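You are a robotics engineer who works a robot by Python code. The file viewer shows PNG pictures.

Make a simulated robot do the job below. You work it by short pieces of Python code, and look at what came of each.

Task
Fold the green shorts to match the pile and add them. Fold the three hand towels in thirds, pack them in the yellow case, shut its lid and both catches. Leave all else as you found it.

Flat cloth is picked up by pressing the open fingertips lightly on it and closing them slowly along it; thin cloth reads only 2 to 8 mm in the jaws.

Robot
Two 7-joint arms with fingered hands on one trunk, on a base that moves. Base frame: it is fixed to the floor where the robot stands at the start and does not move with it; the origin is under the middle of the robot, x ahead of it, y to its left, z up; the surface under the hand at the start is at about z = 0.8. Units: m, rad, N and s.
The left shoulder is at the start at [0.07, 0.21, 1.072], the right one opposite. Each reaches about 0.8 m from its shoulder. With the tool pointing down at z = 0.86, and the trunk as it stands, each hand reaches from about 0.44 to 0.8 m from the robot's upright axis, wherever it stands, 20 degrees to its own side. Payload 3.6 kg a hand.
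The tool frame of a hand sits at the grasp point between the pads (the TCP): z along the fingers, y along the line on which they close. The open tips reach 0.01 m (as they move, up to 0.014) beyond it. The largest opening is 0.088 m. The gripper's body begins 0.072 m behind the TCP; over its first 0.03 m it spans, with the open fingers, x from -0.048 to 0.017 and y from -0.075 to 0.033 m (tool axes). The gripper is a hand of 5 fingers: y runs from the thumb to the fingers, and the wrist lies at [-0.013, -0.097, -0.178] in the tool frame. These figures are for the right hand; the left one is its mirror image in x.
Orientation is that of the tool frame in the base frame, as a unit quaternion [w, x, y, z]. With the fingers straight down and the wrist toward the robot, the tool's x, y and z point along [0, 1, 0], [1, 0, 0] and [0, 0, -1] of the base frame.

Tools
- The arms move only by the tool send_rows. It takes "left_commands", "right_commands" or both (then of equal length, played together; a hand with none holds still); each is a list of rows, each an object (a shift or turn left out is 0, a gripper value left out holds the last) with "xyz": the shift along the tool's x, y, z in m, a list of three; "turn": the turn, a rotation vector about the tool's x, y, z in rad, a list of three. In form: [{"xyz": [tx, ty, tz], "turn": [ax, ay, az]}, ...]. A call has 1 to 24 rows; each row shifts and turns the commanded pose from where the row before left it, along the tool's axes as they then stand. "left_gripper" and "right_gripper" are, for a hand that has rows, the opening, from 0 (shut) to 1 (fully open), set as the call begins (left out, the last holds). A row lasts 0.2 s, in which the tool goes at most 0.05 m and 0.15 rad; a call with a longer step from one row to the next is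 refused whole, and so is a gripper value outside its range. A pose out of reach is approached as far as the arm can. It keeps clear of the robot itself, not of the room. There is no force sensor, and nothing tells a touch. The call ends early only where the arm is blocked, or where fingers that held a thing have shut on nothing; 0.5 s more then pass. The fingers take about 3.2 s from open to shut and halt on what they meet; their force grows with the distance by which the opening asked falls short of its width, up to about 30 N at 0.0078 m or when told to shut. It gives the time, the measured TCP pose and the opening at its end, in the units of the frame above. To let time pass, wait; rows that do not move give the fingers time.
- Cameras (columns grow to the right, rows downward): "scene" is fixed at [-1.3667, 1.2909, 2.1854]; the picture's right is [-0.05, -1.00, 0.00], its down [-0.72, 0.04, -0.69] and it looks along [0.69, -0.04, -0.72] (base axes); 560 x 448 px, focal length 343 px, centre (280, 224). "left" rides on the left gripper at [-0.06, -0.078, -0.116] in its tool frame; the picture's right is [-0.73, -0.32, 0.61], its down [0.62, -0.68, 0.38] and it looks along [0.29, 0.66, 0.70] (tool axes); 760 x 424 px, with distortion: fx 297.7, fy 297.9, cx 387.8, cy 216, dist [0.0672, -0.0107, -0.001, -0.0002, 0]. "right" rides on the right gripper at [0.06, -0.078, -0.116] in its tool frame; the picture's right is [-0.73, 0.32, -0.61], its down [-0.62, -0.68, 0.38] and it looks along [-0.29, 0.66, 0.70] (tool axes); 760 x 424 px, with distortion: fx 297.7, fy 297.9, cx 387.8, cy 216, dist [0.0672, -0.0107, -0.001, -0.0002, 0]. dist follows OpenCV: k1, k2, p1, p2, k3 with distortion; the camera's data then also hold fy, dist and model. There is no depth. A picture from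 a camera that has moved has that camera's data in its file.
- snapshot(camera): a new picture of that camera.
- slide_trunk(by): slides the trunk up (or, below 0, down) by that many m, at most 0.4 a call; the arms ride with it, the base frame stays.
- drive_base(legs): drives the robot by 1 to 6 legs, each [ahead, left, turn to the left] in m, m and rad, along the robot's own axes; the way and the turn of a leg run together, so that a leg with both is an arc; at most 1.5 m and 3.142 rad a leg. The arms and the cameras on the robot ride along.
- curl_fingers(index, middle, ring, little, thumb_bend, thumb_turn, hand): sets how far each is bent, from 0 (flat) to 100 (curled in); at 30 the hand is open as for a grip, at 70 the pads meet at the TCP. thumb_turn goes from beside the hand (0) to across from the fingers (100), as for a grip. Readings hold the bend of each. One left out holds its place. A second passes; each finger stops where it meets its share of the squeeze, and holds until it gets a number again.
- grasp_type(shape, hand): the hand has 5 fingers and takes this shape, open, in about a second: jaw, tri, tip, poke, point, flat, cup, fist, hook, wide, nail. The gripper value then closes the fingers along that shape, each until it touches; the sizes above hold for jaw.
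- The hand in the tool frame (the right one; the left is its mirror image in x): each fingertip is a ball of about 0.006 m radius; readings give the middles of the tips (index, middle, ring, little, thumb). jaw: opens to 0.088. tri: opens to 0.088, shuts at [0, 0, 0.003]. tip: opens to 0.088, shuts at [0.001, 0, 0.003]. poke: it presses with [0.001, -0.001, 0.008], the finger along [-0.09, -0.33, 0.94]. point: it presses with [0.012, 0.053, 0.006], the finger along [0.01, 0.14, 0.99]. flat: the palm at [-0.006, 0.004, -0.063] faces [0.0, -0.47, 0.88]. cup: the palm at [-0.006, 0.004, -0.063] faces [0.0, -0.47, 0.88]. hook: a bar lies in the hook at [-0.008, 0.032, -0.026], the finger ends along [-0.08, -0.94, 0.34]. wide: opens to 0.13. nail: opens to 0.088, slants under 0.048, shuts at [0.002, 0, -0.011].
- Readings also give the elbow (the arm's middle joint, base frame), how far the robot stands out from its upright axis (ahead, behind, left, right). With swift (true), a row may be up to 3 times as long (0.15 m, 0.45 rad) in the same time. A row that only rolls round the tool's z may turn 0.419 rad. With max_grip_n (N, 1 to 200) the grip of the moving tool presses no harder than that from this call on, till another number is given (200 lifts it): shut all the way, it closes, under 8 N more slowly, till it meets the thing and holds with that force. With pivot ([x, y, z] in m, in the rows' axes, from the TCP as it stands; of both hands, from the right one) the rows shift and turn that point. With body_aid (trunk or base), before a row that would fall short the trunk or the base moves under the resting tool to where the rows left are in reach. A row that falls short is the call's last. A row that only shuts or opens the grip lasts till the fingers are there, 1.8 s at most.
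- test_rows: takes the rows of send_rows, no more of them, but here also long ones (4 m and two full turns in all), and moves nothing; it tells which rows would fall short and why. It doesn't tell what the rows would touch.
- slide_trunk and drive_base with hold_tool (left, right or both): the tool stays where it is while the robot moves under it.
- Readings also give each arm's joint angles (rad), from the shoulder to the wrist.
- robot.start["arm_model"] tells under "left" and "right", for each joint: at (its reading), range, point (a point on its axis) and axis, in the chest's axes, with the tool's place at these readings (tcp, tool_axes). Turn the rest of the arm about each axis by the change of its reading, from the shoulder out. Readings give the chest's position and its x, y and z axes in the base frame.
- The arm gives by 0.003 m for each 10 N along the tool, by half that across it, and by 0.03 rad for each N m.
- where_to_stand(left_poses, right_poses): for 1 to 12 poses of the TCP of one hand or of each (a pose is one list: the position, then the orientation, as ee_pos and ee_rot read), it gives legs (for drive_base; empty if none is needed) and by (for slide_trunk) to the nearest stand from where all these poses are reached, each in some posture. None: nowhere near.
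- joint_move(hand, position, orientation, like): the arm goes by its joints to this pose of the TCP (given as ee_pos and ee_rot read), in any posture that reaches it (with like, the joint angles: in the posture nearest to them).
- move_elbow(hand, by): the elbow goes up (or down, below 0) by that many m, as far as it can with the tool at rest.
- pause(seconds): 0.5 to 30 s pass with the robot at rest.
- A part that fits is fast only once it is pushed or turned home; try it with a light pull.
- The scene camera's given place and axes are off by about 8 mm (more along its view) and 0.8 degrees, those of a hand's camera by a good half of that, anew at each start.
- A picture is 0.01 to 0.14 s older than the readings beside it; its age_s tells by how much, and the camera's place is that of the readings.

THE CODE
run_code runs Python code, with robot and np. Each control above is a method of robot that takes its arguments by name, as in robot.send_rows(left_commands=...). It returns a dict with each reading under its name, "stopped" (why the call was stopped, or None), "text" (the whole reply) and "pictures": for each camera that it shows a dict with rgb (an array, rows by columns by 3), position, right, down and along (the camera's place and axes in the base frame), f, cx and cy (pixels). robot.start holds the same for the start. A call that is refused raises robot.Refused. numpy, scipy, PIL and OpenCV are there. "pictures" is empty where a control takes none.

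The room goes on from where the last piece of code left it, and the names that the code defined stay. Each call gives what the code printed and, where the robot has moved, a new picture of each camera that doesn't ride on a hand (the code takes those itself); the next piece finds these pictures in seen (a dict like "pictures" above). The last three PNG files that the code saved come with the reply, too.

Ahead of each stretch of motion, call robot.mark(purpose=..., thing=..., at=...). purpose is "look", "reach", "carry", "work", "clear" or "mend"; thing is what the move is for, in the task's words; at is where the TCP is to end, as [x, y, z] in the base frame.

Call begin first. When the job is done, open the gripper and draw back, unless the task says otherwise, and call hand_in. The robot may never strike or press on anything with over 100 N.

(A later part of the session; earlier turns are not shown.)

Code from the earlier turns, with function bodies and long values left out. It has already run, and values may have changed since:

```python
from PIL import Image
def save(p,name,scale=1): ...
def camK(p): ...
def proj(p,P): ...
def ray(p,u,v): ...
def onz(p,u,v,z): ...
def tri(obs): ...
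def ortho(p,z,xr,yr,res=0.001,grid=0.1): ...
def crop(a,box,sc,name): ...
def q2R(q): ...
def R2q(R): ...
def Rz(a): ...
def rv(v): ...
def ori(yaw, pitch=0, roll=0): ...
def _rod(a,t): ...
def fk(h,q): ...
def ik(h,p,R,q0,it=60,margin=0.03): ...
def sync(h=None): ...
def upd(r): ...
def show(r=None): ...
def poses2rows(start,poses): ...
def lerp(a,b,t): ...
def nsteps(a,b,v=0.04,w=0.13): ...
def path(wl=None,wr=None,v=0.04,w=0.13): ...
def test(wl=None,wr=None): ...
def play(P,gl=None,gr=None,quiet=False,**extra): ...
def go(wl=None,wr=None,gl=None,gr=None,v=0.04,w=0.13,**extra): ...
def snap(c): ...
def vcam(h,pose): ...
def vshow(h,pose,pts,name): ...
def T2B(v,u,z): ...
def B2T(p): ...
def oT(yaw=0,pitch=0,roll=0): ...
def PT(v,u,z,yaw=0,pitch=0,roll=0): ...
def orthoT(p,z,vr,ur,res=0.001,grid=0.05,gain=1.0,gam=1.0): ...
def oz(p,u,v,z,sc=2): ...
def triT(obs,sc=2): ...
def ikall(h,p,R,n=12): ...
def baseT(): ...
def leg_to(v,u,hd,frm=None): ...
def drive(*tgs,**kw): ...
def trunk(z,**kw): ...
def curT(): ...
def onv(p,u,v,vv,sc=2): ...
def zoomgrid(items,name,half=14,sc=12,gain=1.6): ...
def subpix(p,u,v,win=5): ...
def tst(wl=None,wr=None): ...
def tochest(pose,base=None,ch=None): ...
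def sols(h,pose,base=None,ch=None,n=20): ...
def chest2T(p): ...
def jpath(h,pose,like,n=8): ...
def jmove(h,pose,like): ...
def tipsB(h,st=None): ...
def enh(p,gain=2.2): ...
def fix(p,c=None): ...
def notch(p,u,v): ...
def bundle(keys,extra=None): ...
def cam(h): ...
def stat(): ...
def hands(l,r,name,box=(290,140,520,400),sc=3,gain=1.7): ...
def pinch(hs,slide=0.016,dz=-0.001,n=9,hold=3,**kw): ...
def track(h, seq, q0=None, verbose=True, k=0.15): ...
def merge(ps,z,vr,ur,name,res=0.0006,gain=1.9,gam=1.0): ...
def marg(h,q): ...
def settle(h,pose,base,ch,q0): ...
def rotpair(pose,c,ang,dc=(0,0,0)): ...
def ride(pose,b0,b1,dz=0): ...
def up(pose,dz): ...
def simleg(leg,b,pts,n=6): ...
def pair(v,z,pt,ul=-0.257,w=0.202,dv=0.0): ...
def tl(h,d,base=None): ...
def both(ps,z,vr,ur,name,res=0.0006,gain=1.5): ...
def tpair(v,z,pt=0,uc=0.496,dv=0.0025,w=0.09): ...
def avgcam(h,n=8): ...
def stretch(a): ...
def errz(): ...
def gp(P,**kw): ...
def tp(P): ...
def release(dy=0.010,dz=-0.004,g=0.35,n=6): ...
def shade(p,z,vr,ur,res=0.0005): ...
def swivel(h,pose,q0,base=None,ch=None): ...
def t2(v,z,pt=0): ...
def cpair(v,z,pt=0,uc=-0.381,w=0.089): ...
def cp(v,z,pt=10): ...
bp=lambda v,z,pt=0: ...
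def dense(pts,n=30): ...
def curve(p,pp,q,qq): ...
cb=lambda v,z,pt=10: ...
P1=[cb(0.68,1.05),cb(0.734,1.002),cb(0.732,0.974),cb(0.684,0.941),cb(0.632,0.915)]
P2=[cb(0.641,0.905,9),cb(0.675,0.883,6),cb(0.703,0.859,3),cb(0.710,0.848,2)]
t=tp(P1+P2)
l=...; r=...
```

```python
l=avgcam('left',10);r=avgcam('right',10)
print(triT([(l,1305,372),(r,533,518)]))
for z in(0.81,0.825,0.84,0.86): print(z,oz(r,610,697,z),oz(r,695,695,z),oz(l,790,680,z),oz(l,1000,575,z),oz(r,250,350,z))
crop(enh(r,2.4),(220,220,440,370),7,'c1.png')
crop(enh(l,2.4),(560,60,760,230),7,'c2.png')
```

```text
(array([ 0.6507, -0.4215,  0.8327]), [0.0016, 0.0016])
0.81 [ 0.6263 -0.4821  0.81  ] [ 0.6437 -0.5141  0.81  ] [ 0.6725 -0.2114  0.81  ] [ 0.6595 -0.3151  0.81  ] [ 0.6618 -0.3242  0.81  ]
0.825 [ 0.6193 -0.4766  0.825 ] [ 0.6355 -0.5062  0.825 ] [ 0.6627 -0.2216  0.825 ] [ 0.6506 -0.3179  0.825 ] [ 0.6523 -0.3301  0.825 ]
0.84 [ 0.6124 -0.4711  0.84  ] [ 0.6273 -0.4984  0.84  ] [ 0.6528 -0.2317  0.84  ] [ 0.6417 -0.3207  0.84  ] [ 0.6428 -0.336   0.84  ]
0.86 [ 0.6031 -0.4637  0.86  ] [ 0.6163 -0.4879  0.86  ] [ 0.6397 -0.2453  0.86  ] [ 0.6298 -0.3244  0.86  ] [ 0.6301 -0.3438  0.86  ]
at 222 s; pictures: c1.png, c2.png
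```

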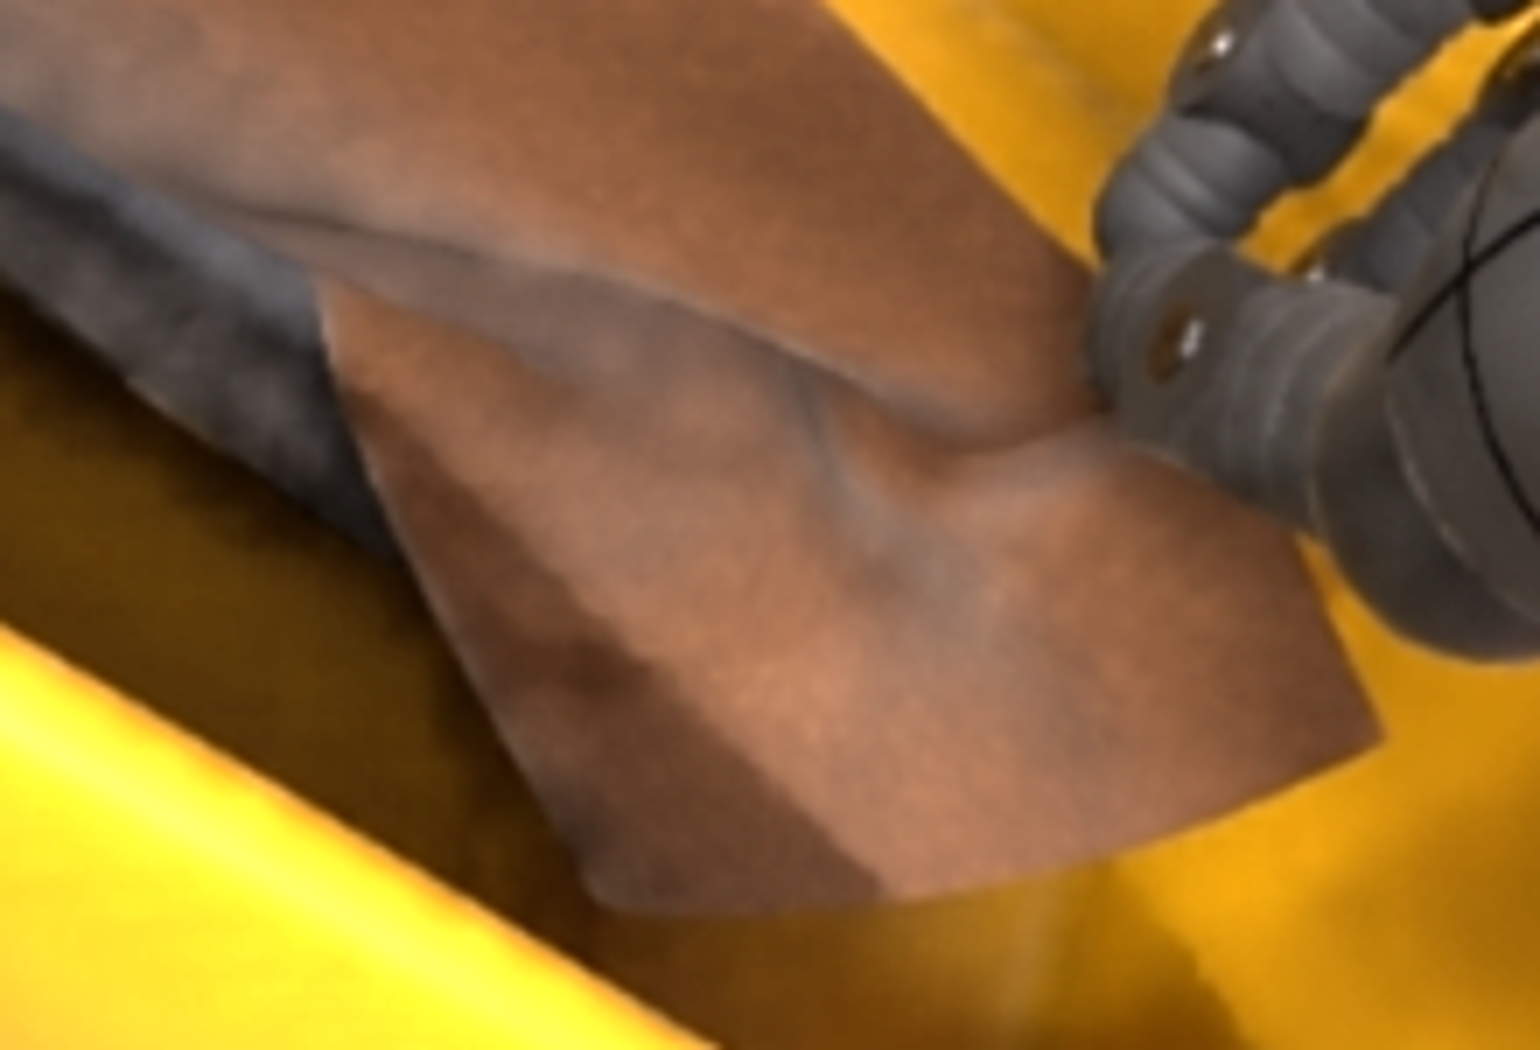

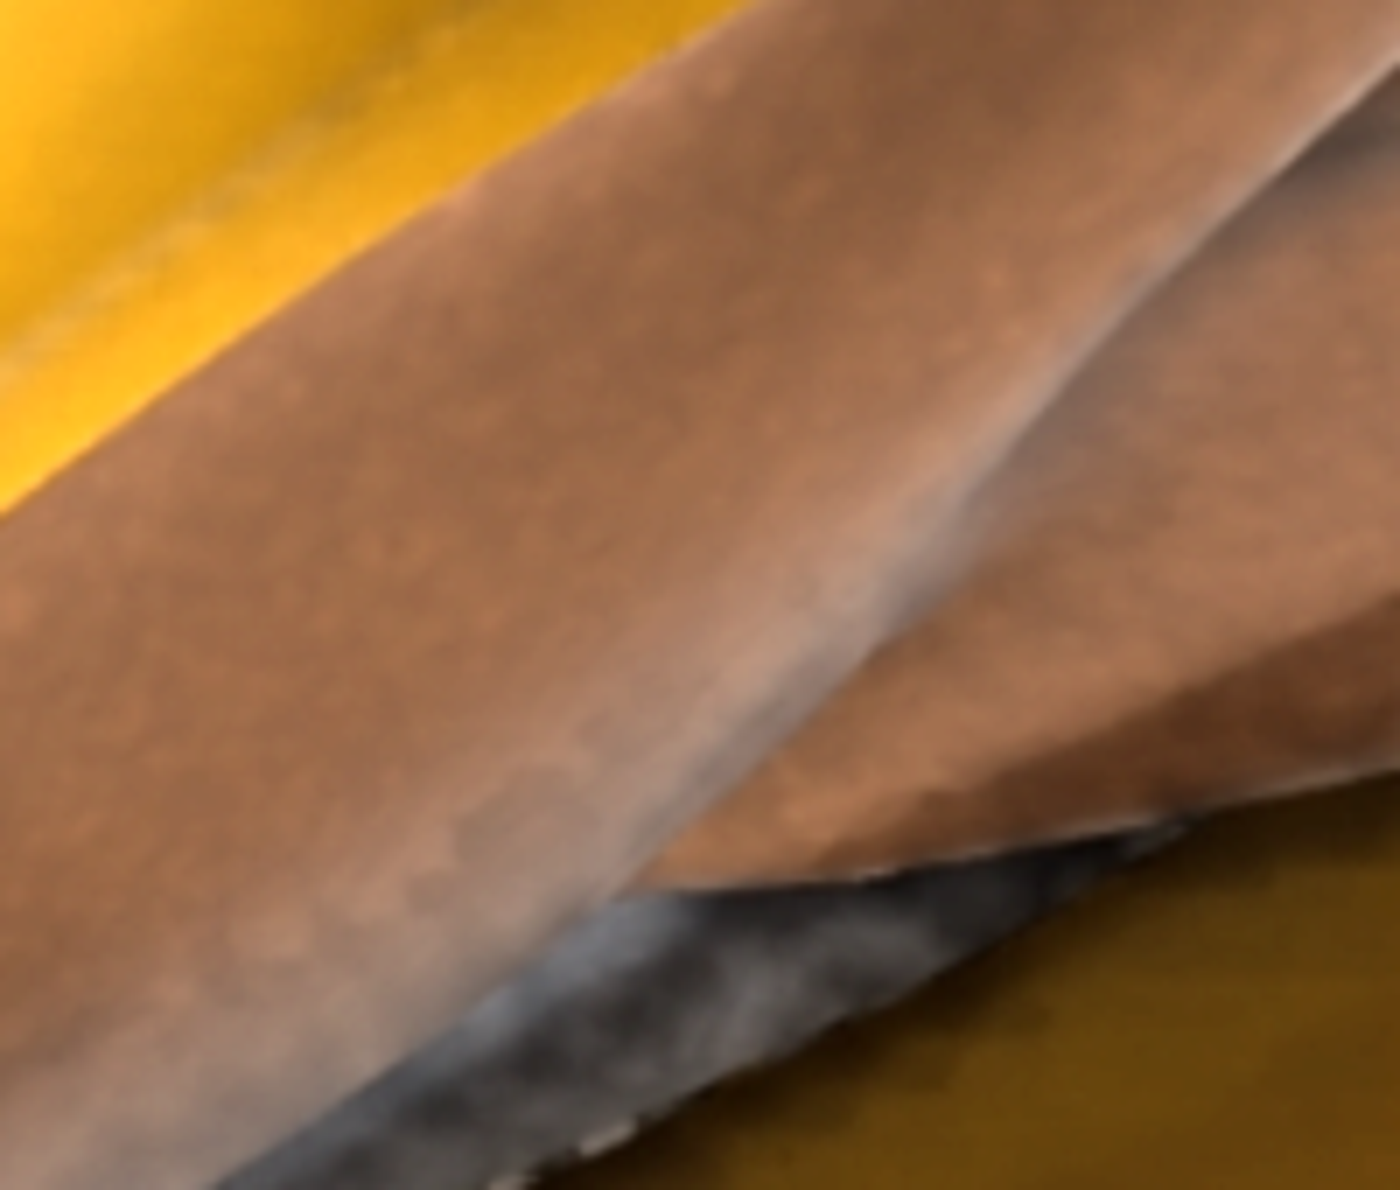

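```python
for z in(0.88,0.89,0.90,0.91):print(z,oz(r,835,650,z))
robot.mark(purpose='work',thing='brown hand towel',at=[float(x) for x in T2B(0.630,-0.471,0.937)])
gp([(PT(0.630,-0.295,0.919,0,10),PT(0.630,-0.470,0.938,0,10))],v=0.008)
stat()
l=avgcam('left',5);r=avgcam('right',5)
Image.fromarray(enh(l,1.8)).resize((1520,848),Image.LANCZOS).save('l.png');Image.fromarray(enh(r,1.8)).resize((1520,848),Image.LANCZOS).save('r.png')
```

```text
0.88 [ 0.6445 -0.5219  0.88  ]
0.89 [ 0.6362 -0.5134  0.89  ]
0.9 [ 0.6279 -0.505   0.9   ]
0.91 [ 0.6196 -0.4965  0.91  ]
left [ 0.6293 -0.2941  0.9198] err [-0.0007  0.0009  0.0008] rot [-0.002 -0.001 -0.   ] op 0.0093 tips [[-0.0047, 0.0101, 0.0026], [0.0094, 0.016, 0.0034], [0.0005, -0.0007, 0.0008]]
right [ 0.6288 -0.4686  0.9393] err [-0.0012  0.0014  0.0013] rot [-0.004 -0.     0.003] op 0.0016 tips [[0.0038, 0.0103, 0.0023], [-0.009, -0.0025, 0.0028], [0.0026, 0.0014, -0.0016]]
at 223 s; pictures: scene, l.png, r.png
```

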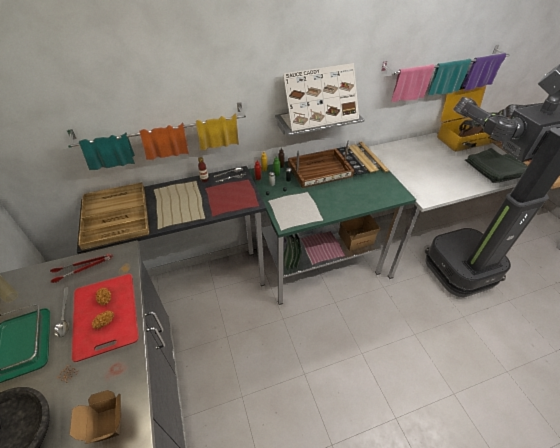

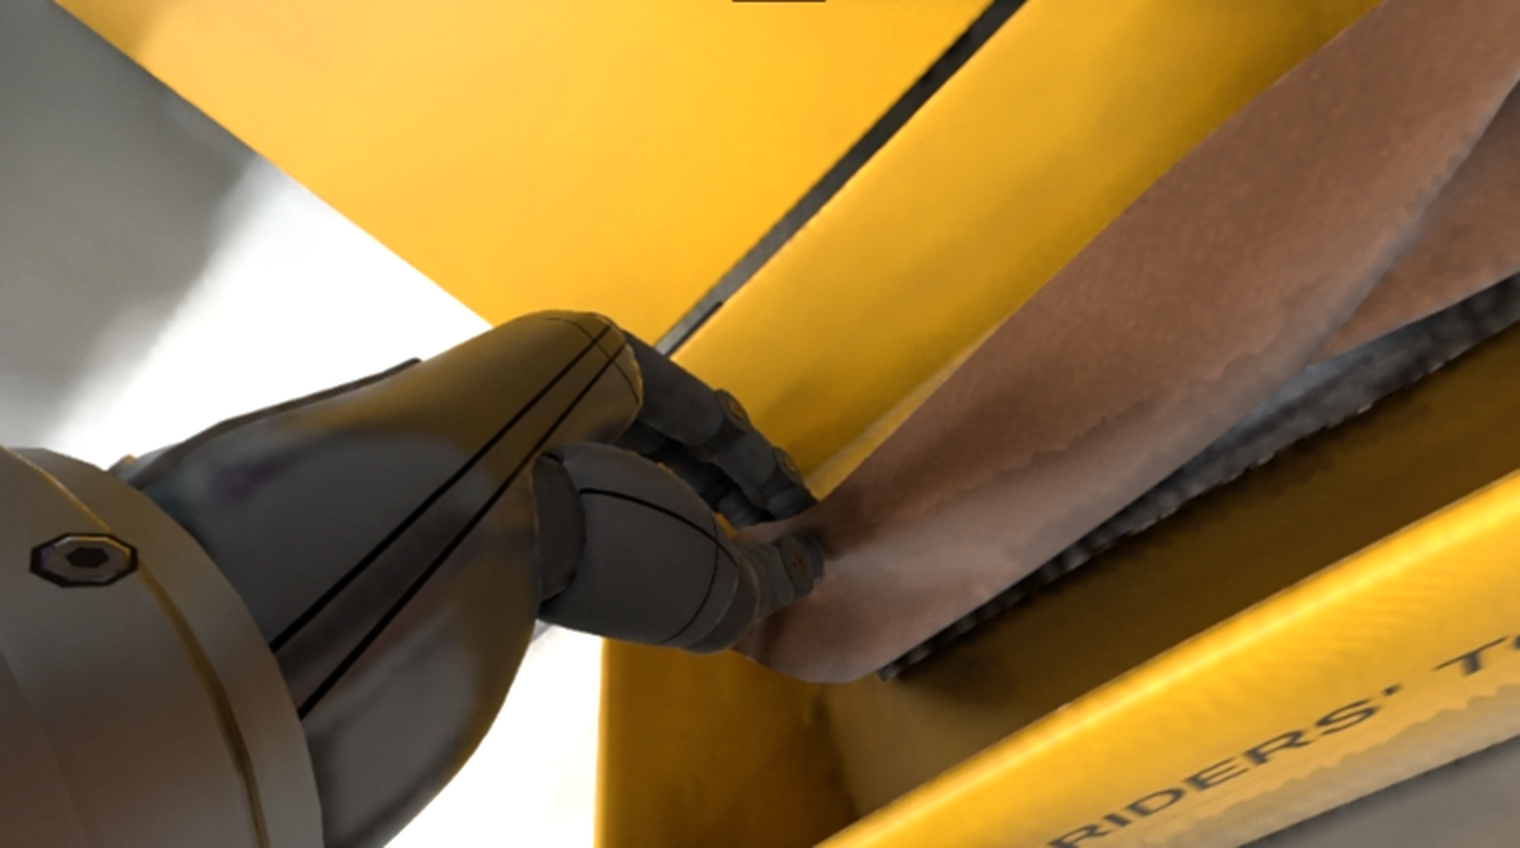

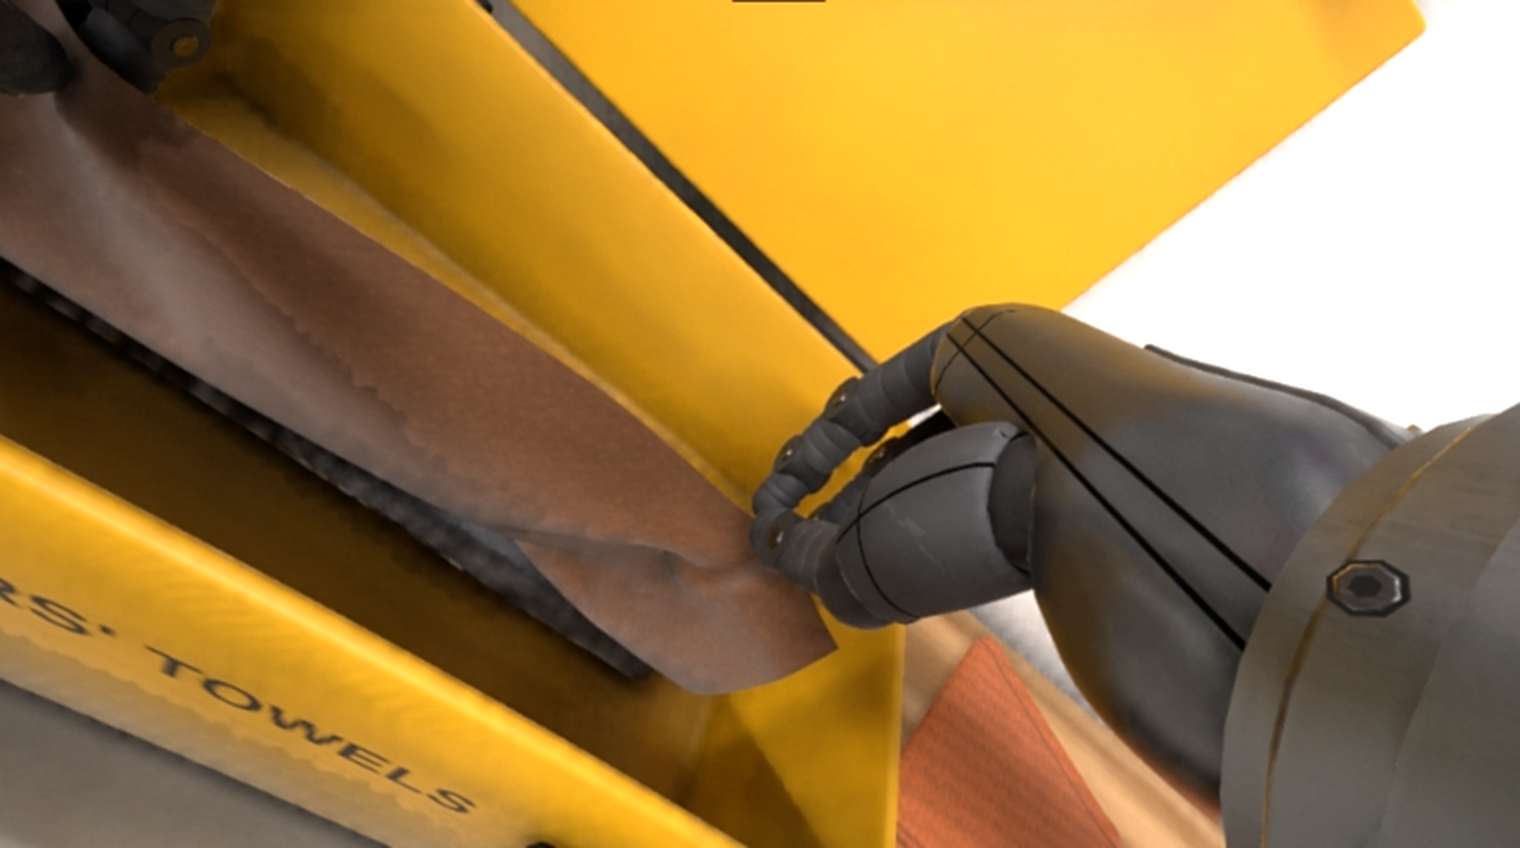

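```python
def c2(v,z,pt,dvr=0,dzr=0,uc=-0.3825,w=0.0875): return PT(v,uc+w,z,0,pt),PT(v+dvr,uc-w,z+dzr,0,pt)
P2=[c2(0.641,0.906,9,0.001,0.017),c2(0.675,0.884,6,0.003,0.013),c2(0.703,0.861,3,0.005,0.008),c2(0.710,0.851,2,0.006,0.004)]
print(tp(P2))
robot.mark(purpose='work',thing='brown hand towel',at=[float(x) for x in T2B(0.712,-0.382,0.851)])
gp(P2,v=[0.01,0.012,0.012,0.008])
stat()
l=avgcam('left',5);r=avgcam('right',5)
Image.fromarray(enh(l,1.8)).resize((1520,848),Image.LANCZOS).save('l.png');Image.fromarray(enh(r,1.8)).resize((1520,848),Image.LANCZOS).save('r.png')
both([l,r],0.838,(0.58,0.78),(-0.55,-0.21),'o.png',0.0005,1.8)
```

```text
every row is in reach
left [ 0.7097 -0.2948  0.8514] err [-0.0003  0.0002  0.0004] rot [ 0.001 -0.002 -0.   ] op 0.0093 tips [[-0.0047, 0.0101, 0.0026], [0.0094, 0.016, 0.0034], [0.0005, -0.0007, 0.0008]]
right [ 0.7155 -0.4691  0.8562] err [-0.0005  0.0009  0.0012] rot [-0.001 -0.001 -0.   ] op 0.0016 tips [[0.0038, 0.0103, 0.0023], [-0.009, -0.0025, 0.0028], [0.0026, 0.0014, -0.0016]]
at 226 s; pictures: scene, l.png, r.png, o.png
```

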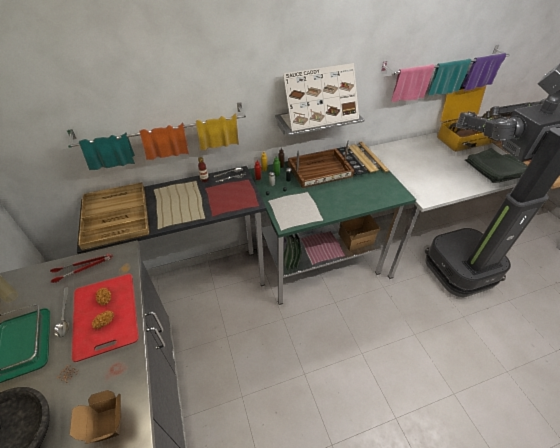

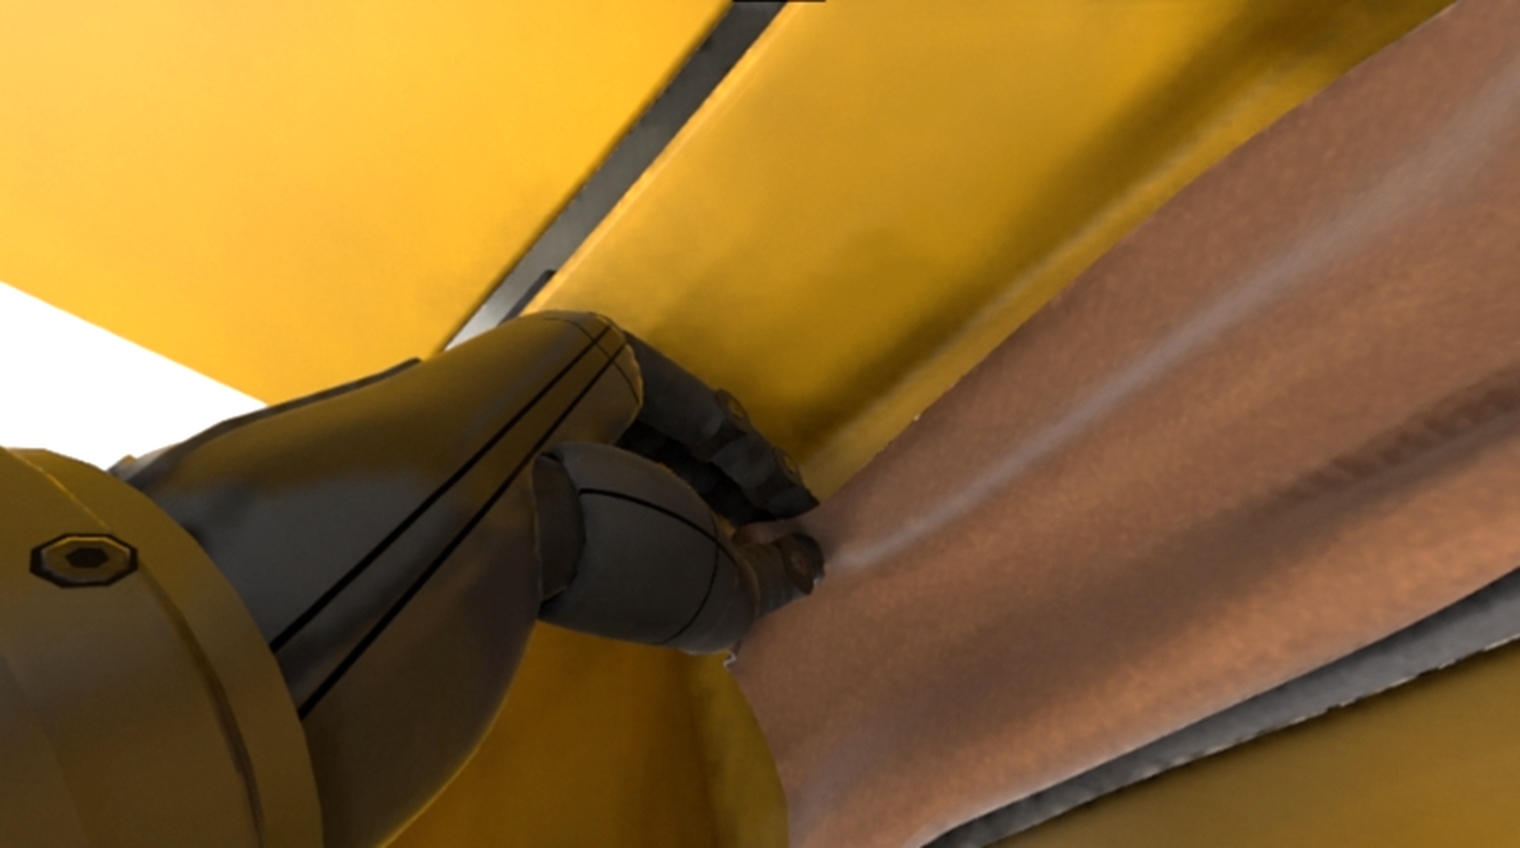

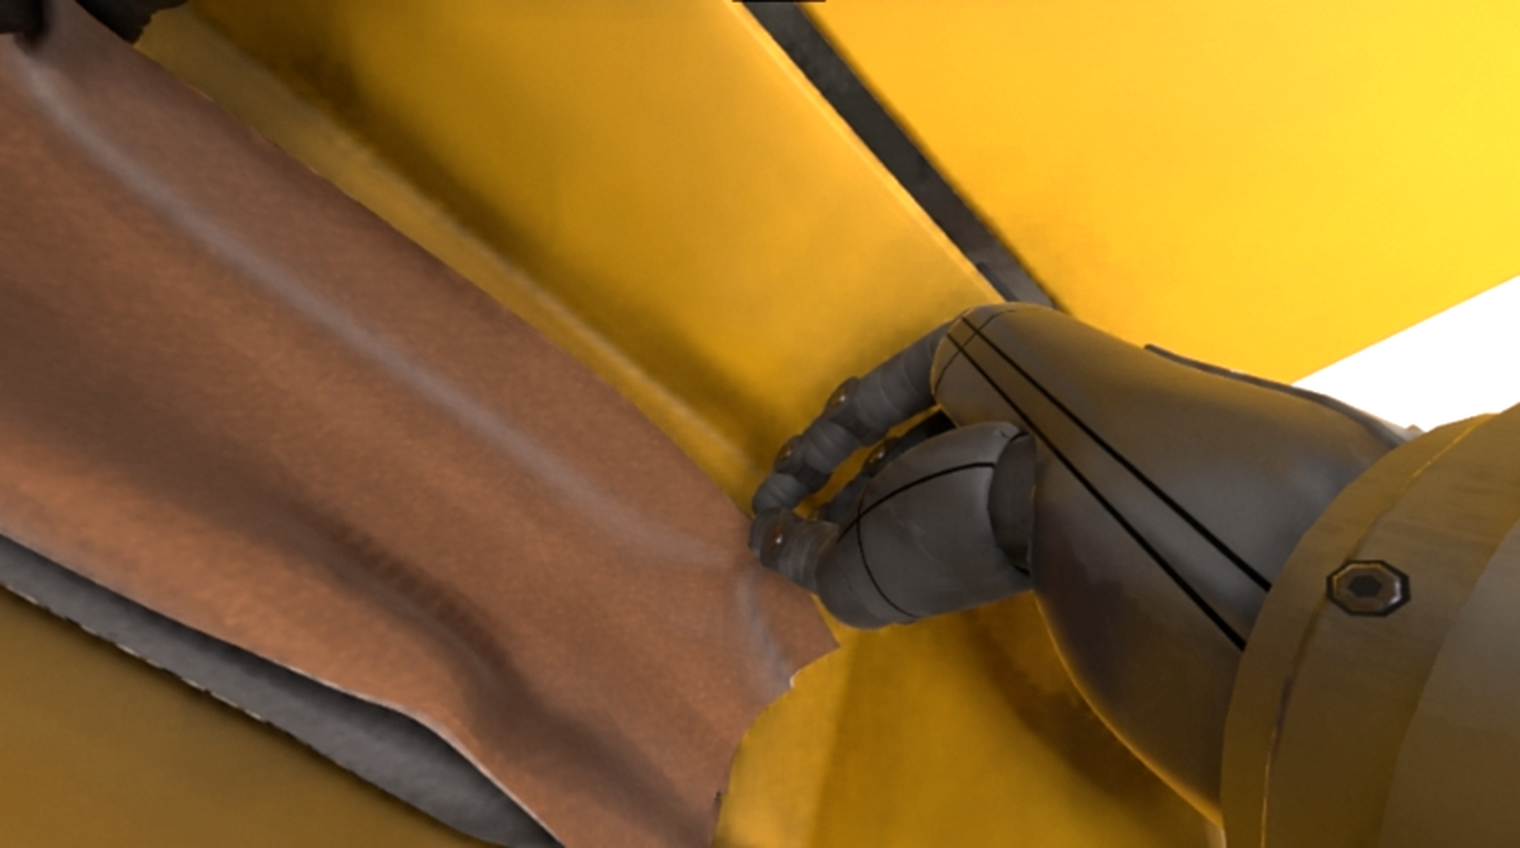

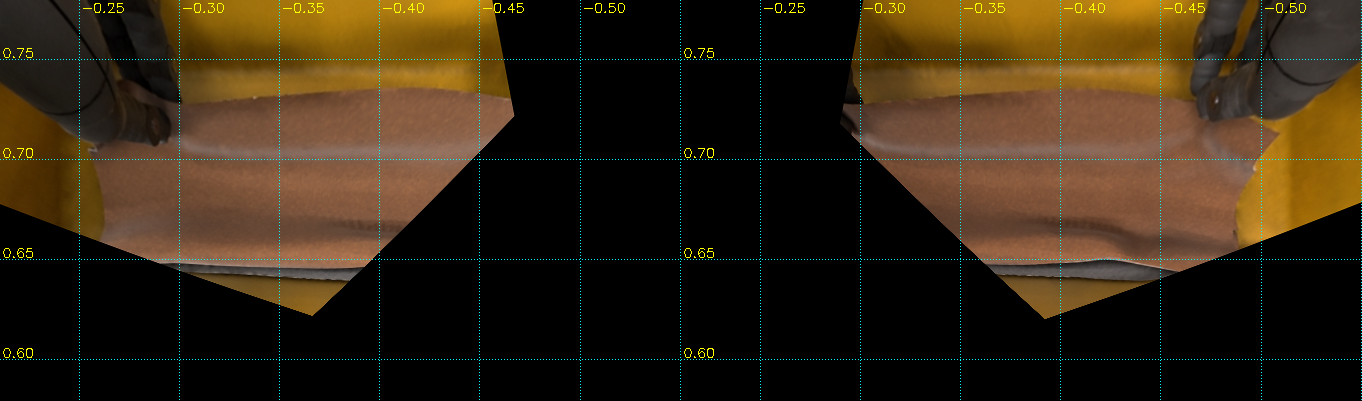

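```python
robot.mark(purpose='work',thing='brown hand towel',at=[float(x) for x in T2B(0.709,-0.382,0.844)])
gp([c2(0.708,0.845,2,0.004,0.001)],v=0.005)
robot.mark(purpose='clear',thing='brown hand towel',at=[float(x) for x in T2B(0.635,-0.382,1.0)])
release(dy=0,dz=-0.002,g=0.3)
stat()
gp([c2(0.707,0.885,2,0.003,0)],v=0.012)
stat()
l=avgcam('left',5);r=avgcam('right',5)
Image.fromarray(enh(l,1.8)).resize((1520,848),Image.LANCZOS).save('l.png');Image.fromarray(enh(r,1.8)).resize((1520,848),Image.LANCZOS).save('r.png')
```

```text
left [ 0.7075 -0.2941  0.8464] err [-0.0004  0.0009 -0.0006] rot [ 0.002 -0.003 -0.001] op 0.0256 tips [[-0.0052, 0.0196, 0.003], [0.009, 0.0191, 0.0042], [0.0006, -0.0204, 0.0032]]
right [ 0.7112 -0.4688  0.849 ] err [-0.0007  0.0012  0.001 ] rot [-0.001 -0.001 -0.   ] op 0.0259 tips [[0.0054, 0.0186, 0.0025], [-0.0094, 0.0184, 0.0032], [0.0001, -0.0195, 0.0017]]
left [ 0.706  -0.2937  0.8852] err [-0.001   0.0013  0.0002] rot [-0.    -0.003 -0.001] op 0.0256 tips [[-0.0052, 0.0196, 0.003], [0.009, 0.0191, 0.0042], [0.0006, -0.0204, 0.0032]]
right [ 0.7088 -0.469   0.8863] err [-0.0012  0.001   0.0013] rot [-0.002  0.001 -0.   ] op 0.0259 tips [[0.0054, 0.0186, 0.0025], [-0.0094, 0.0184, 0.0032], [0.0001, -0.0195, 0.0017]]
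at 231 s; pictures: scene, l.png, r.png
```

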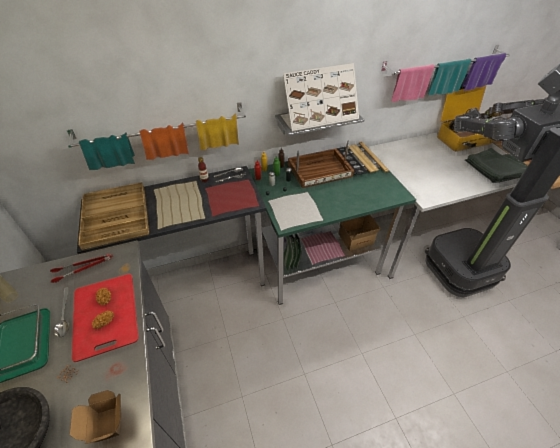

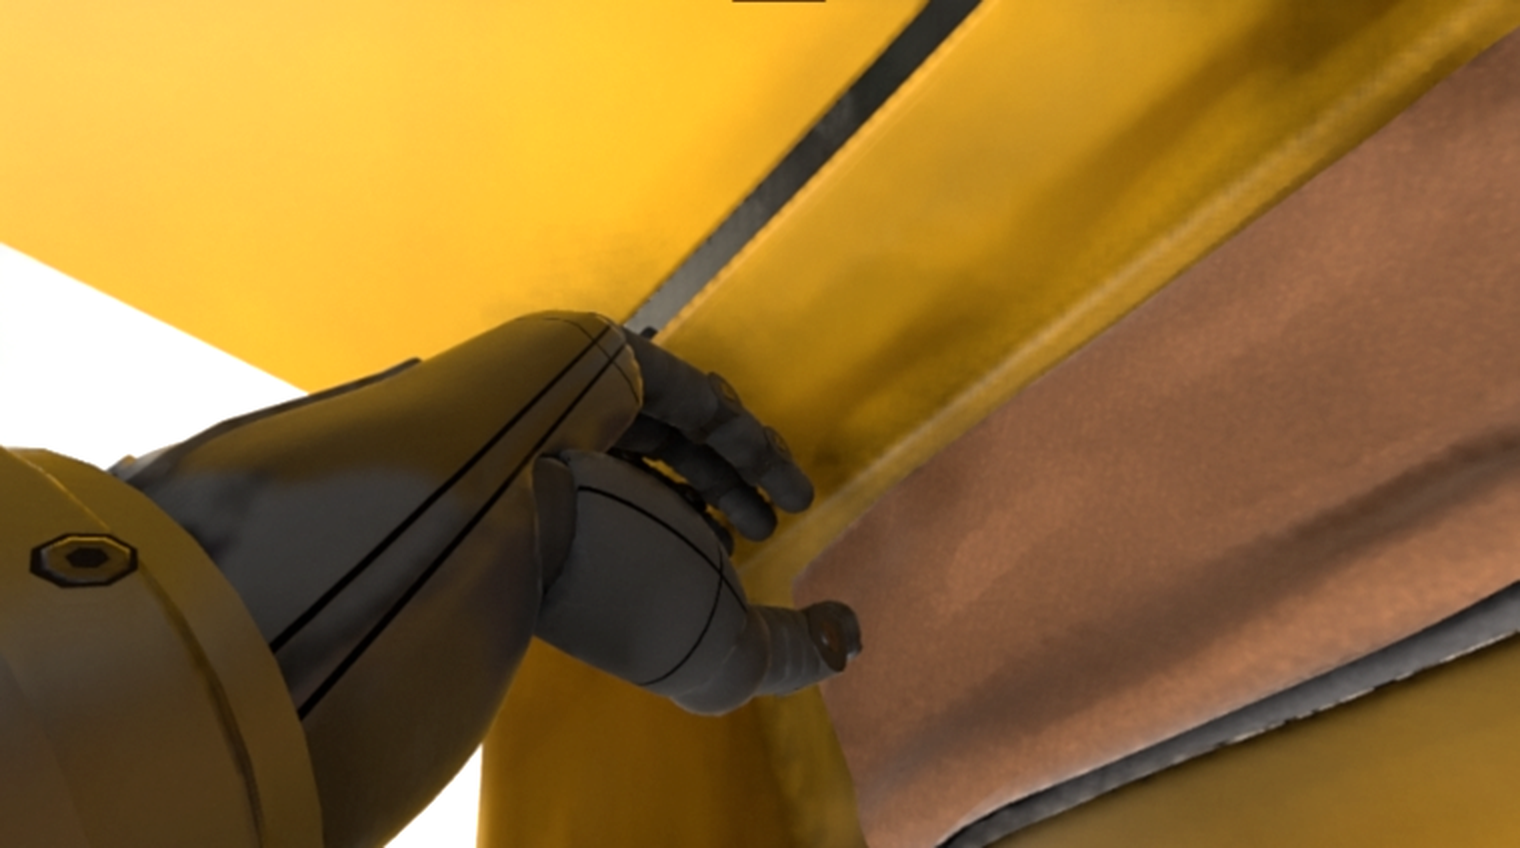

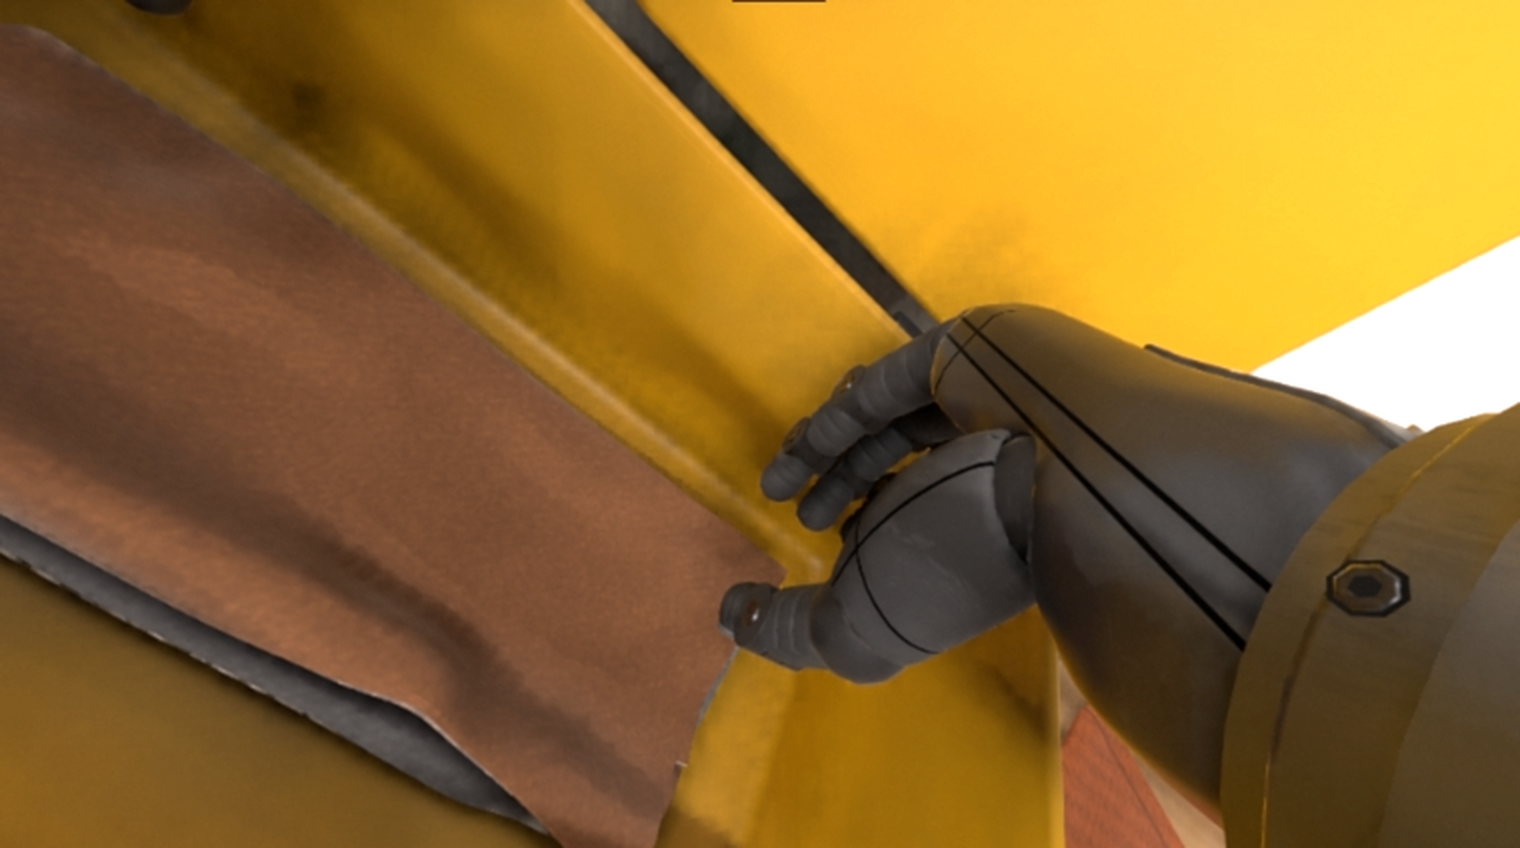

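```python
l0,r0=l,r
gp([c2(0.68,0.94,3),c2(0.635,1.0,3)],v=0.03)
l=avgcam('left',8);r=avgcam('right',8)
Image.fromarray(enh(l,1.8)).resize((1520,848),Image.LANCZOS).save('l.png');Image.fromarray(enh(r,1.8)).resize((1520,848),Image.LANCZOS).save('r.png')
a=np.hstack([orthoT(p,0.832,(0.58,0.79),(-0.55,-0.21),0.0005,gain=1.9) for p in(l,r)])
b=np.hstack([orthoT(p,0.832,(0.58,0.79),(-0.55,-0.21),0.0005,gain=1.9) for p in(l0,r0)])
Image.fromarray(np.vstack([a,b])).save('o.png')
```

```text
at 233 s; pictures: scene, l.png, r.png, o.png
```

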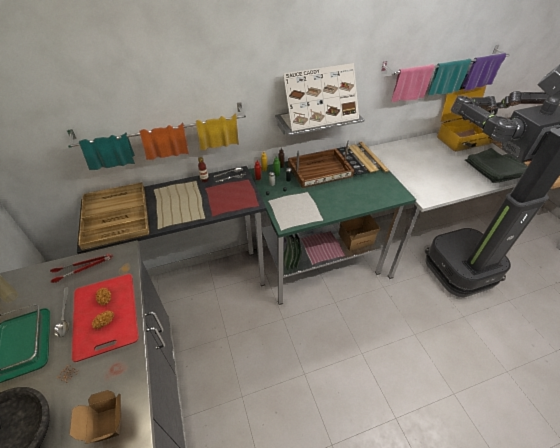

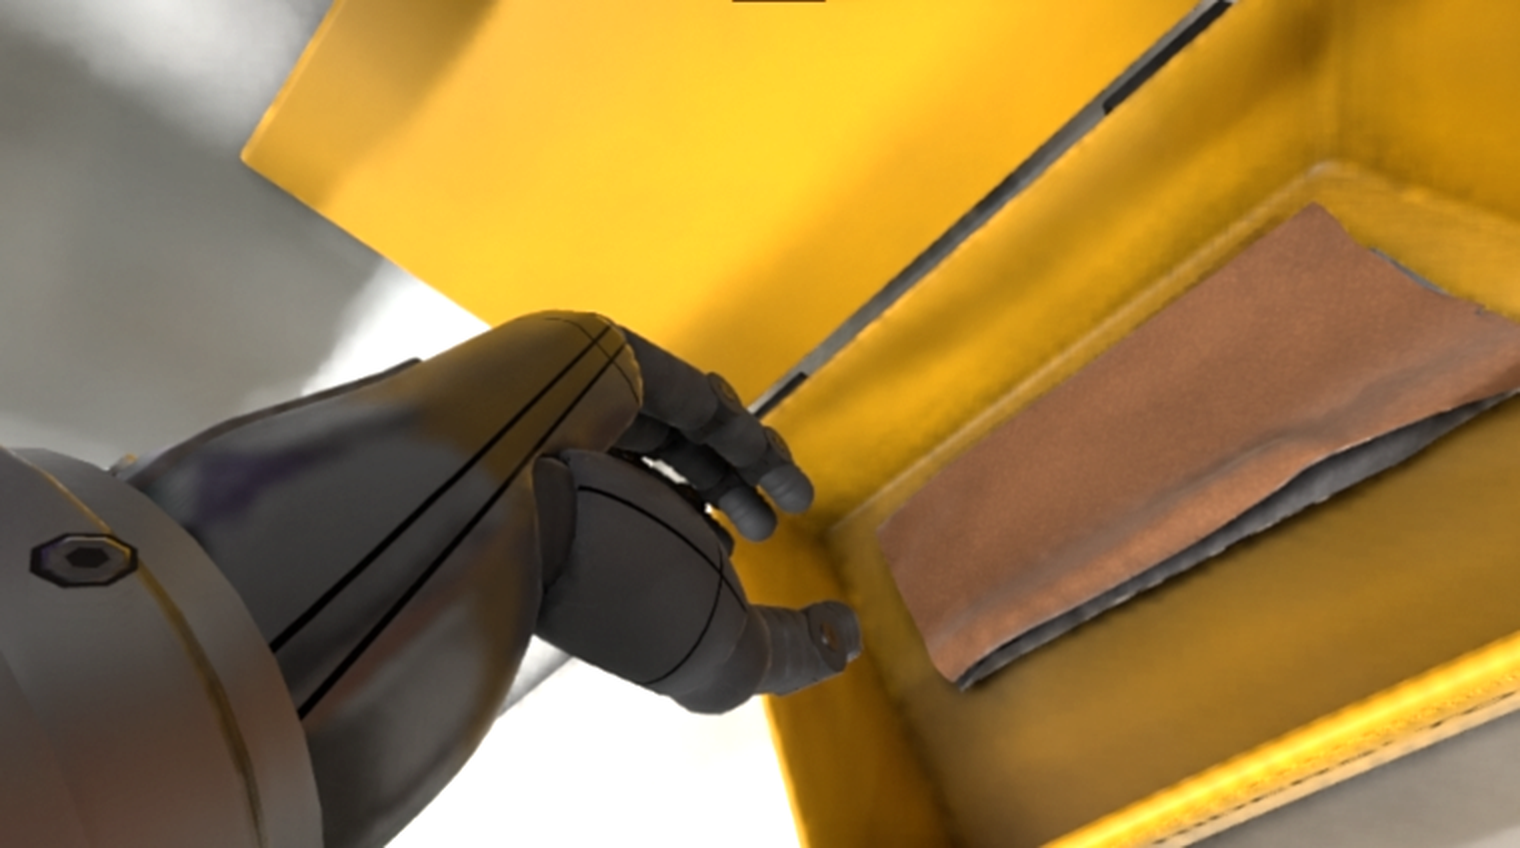

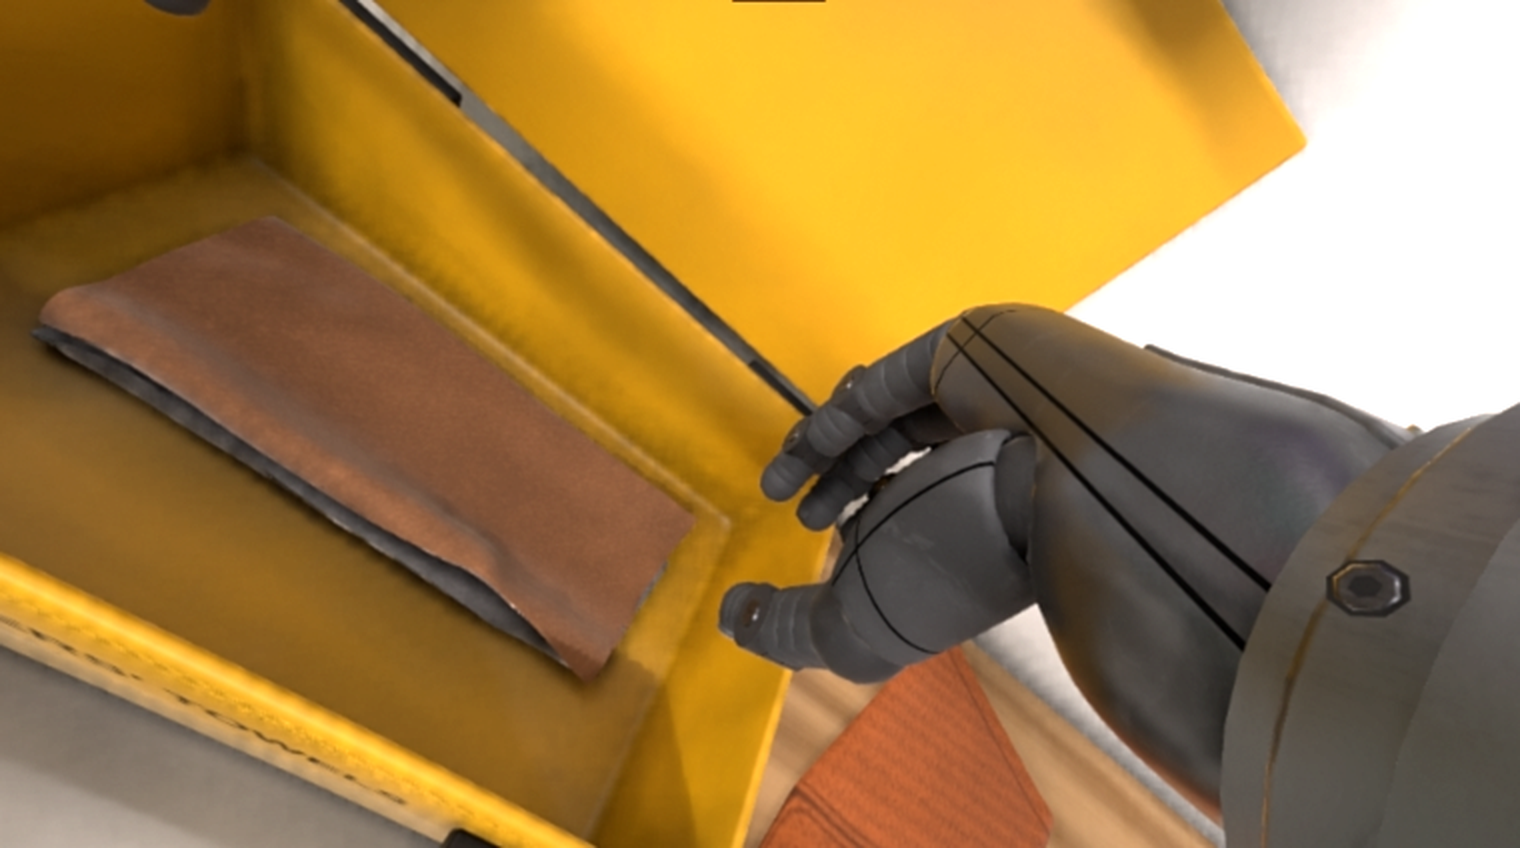

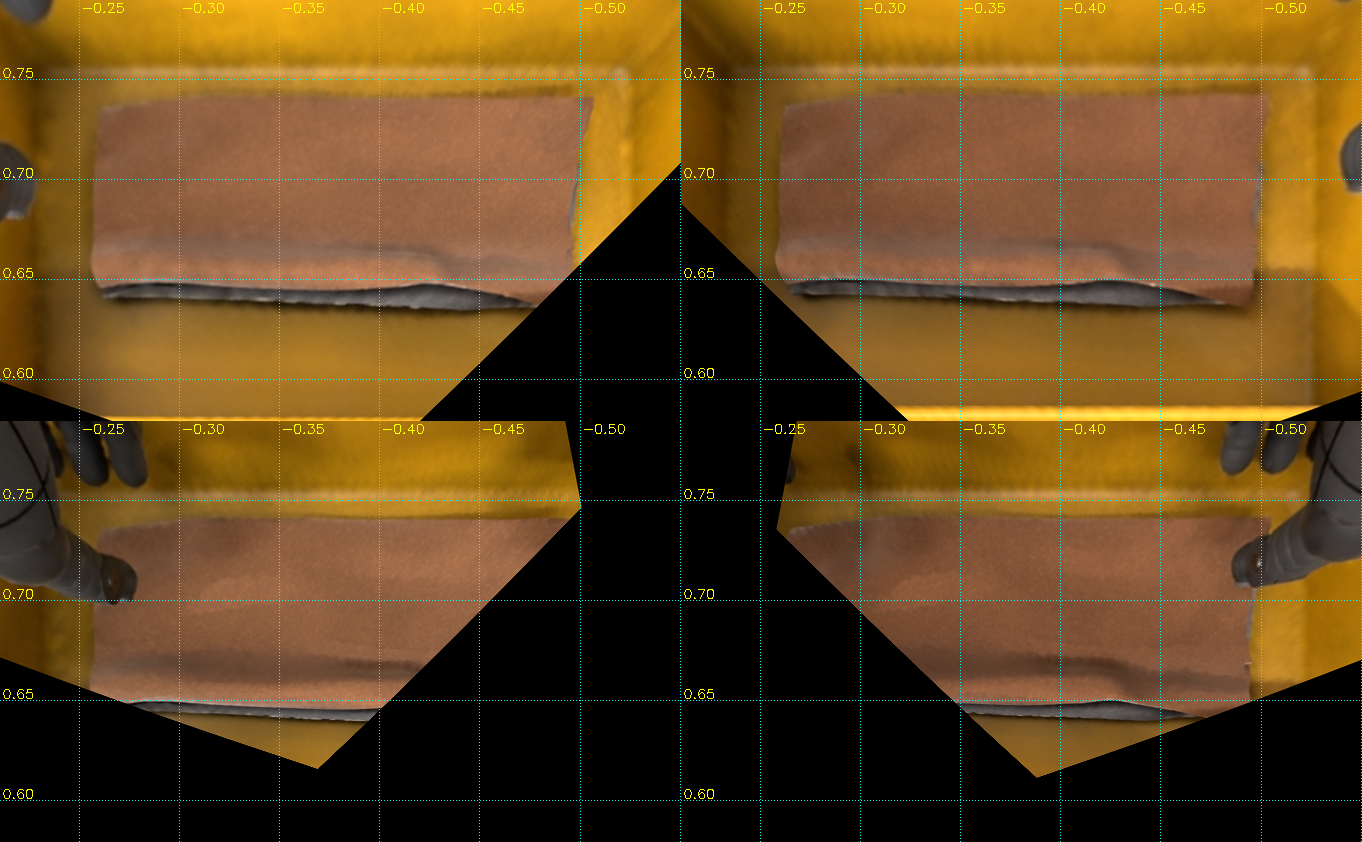

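```python
print(triT([(l,1317,203),(r,695,518)]),triT([(l,878,530),(r,262,218)]),triT([(l,1305,470),(r,475,575)]),triT([(l,945,672),(r,42,312)]))
LB,RB=l,r
robot.mark(purpose='reach',thing='white hand towel',at=[float(x) for x in T2B(0.405,1.06,0.83)])
drive((-0.13,-0.05,0),(-0.18,1.222,0))
curT()
l=avgcam('left',3);r=avgcam('right',3);save(l,'l.png',2);save(r,'r.png',2)
both([l,r],0.823,(0.18,0.56),(0.86,1.26),'o.png',0.0006,1.0)
```

```text
(array([ 0.7267, -0.4959,  0.8527]), [0.0011, 0.0011]) (array([ 0.731 , -0.2632,  0.8357]), [0.0008, 0.0008]) (array([ 0.6562, -0.4265,  0.8117]), [0.0016, 0.0016]) (array([ 0.6555, -0.2547,  0.8199]), [0.0001, 0.0001])
legs [[-0.221  0.169  0.007]
 [-0.05   1.272  0.   ]] now [-0.1811  1.2174  0.0272] None
left [0.3628 1.1465 1.    ] open 0.0256
right [0.3643 0.9715 1.0015] open 0.0259
at 241 s; pictures: scene, l.png, r.png, o.png
```

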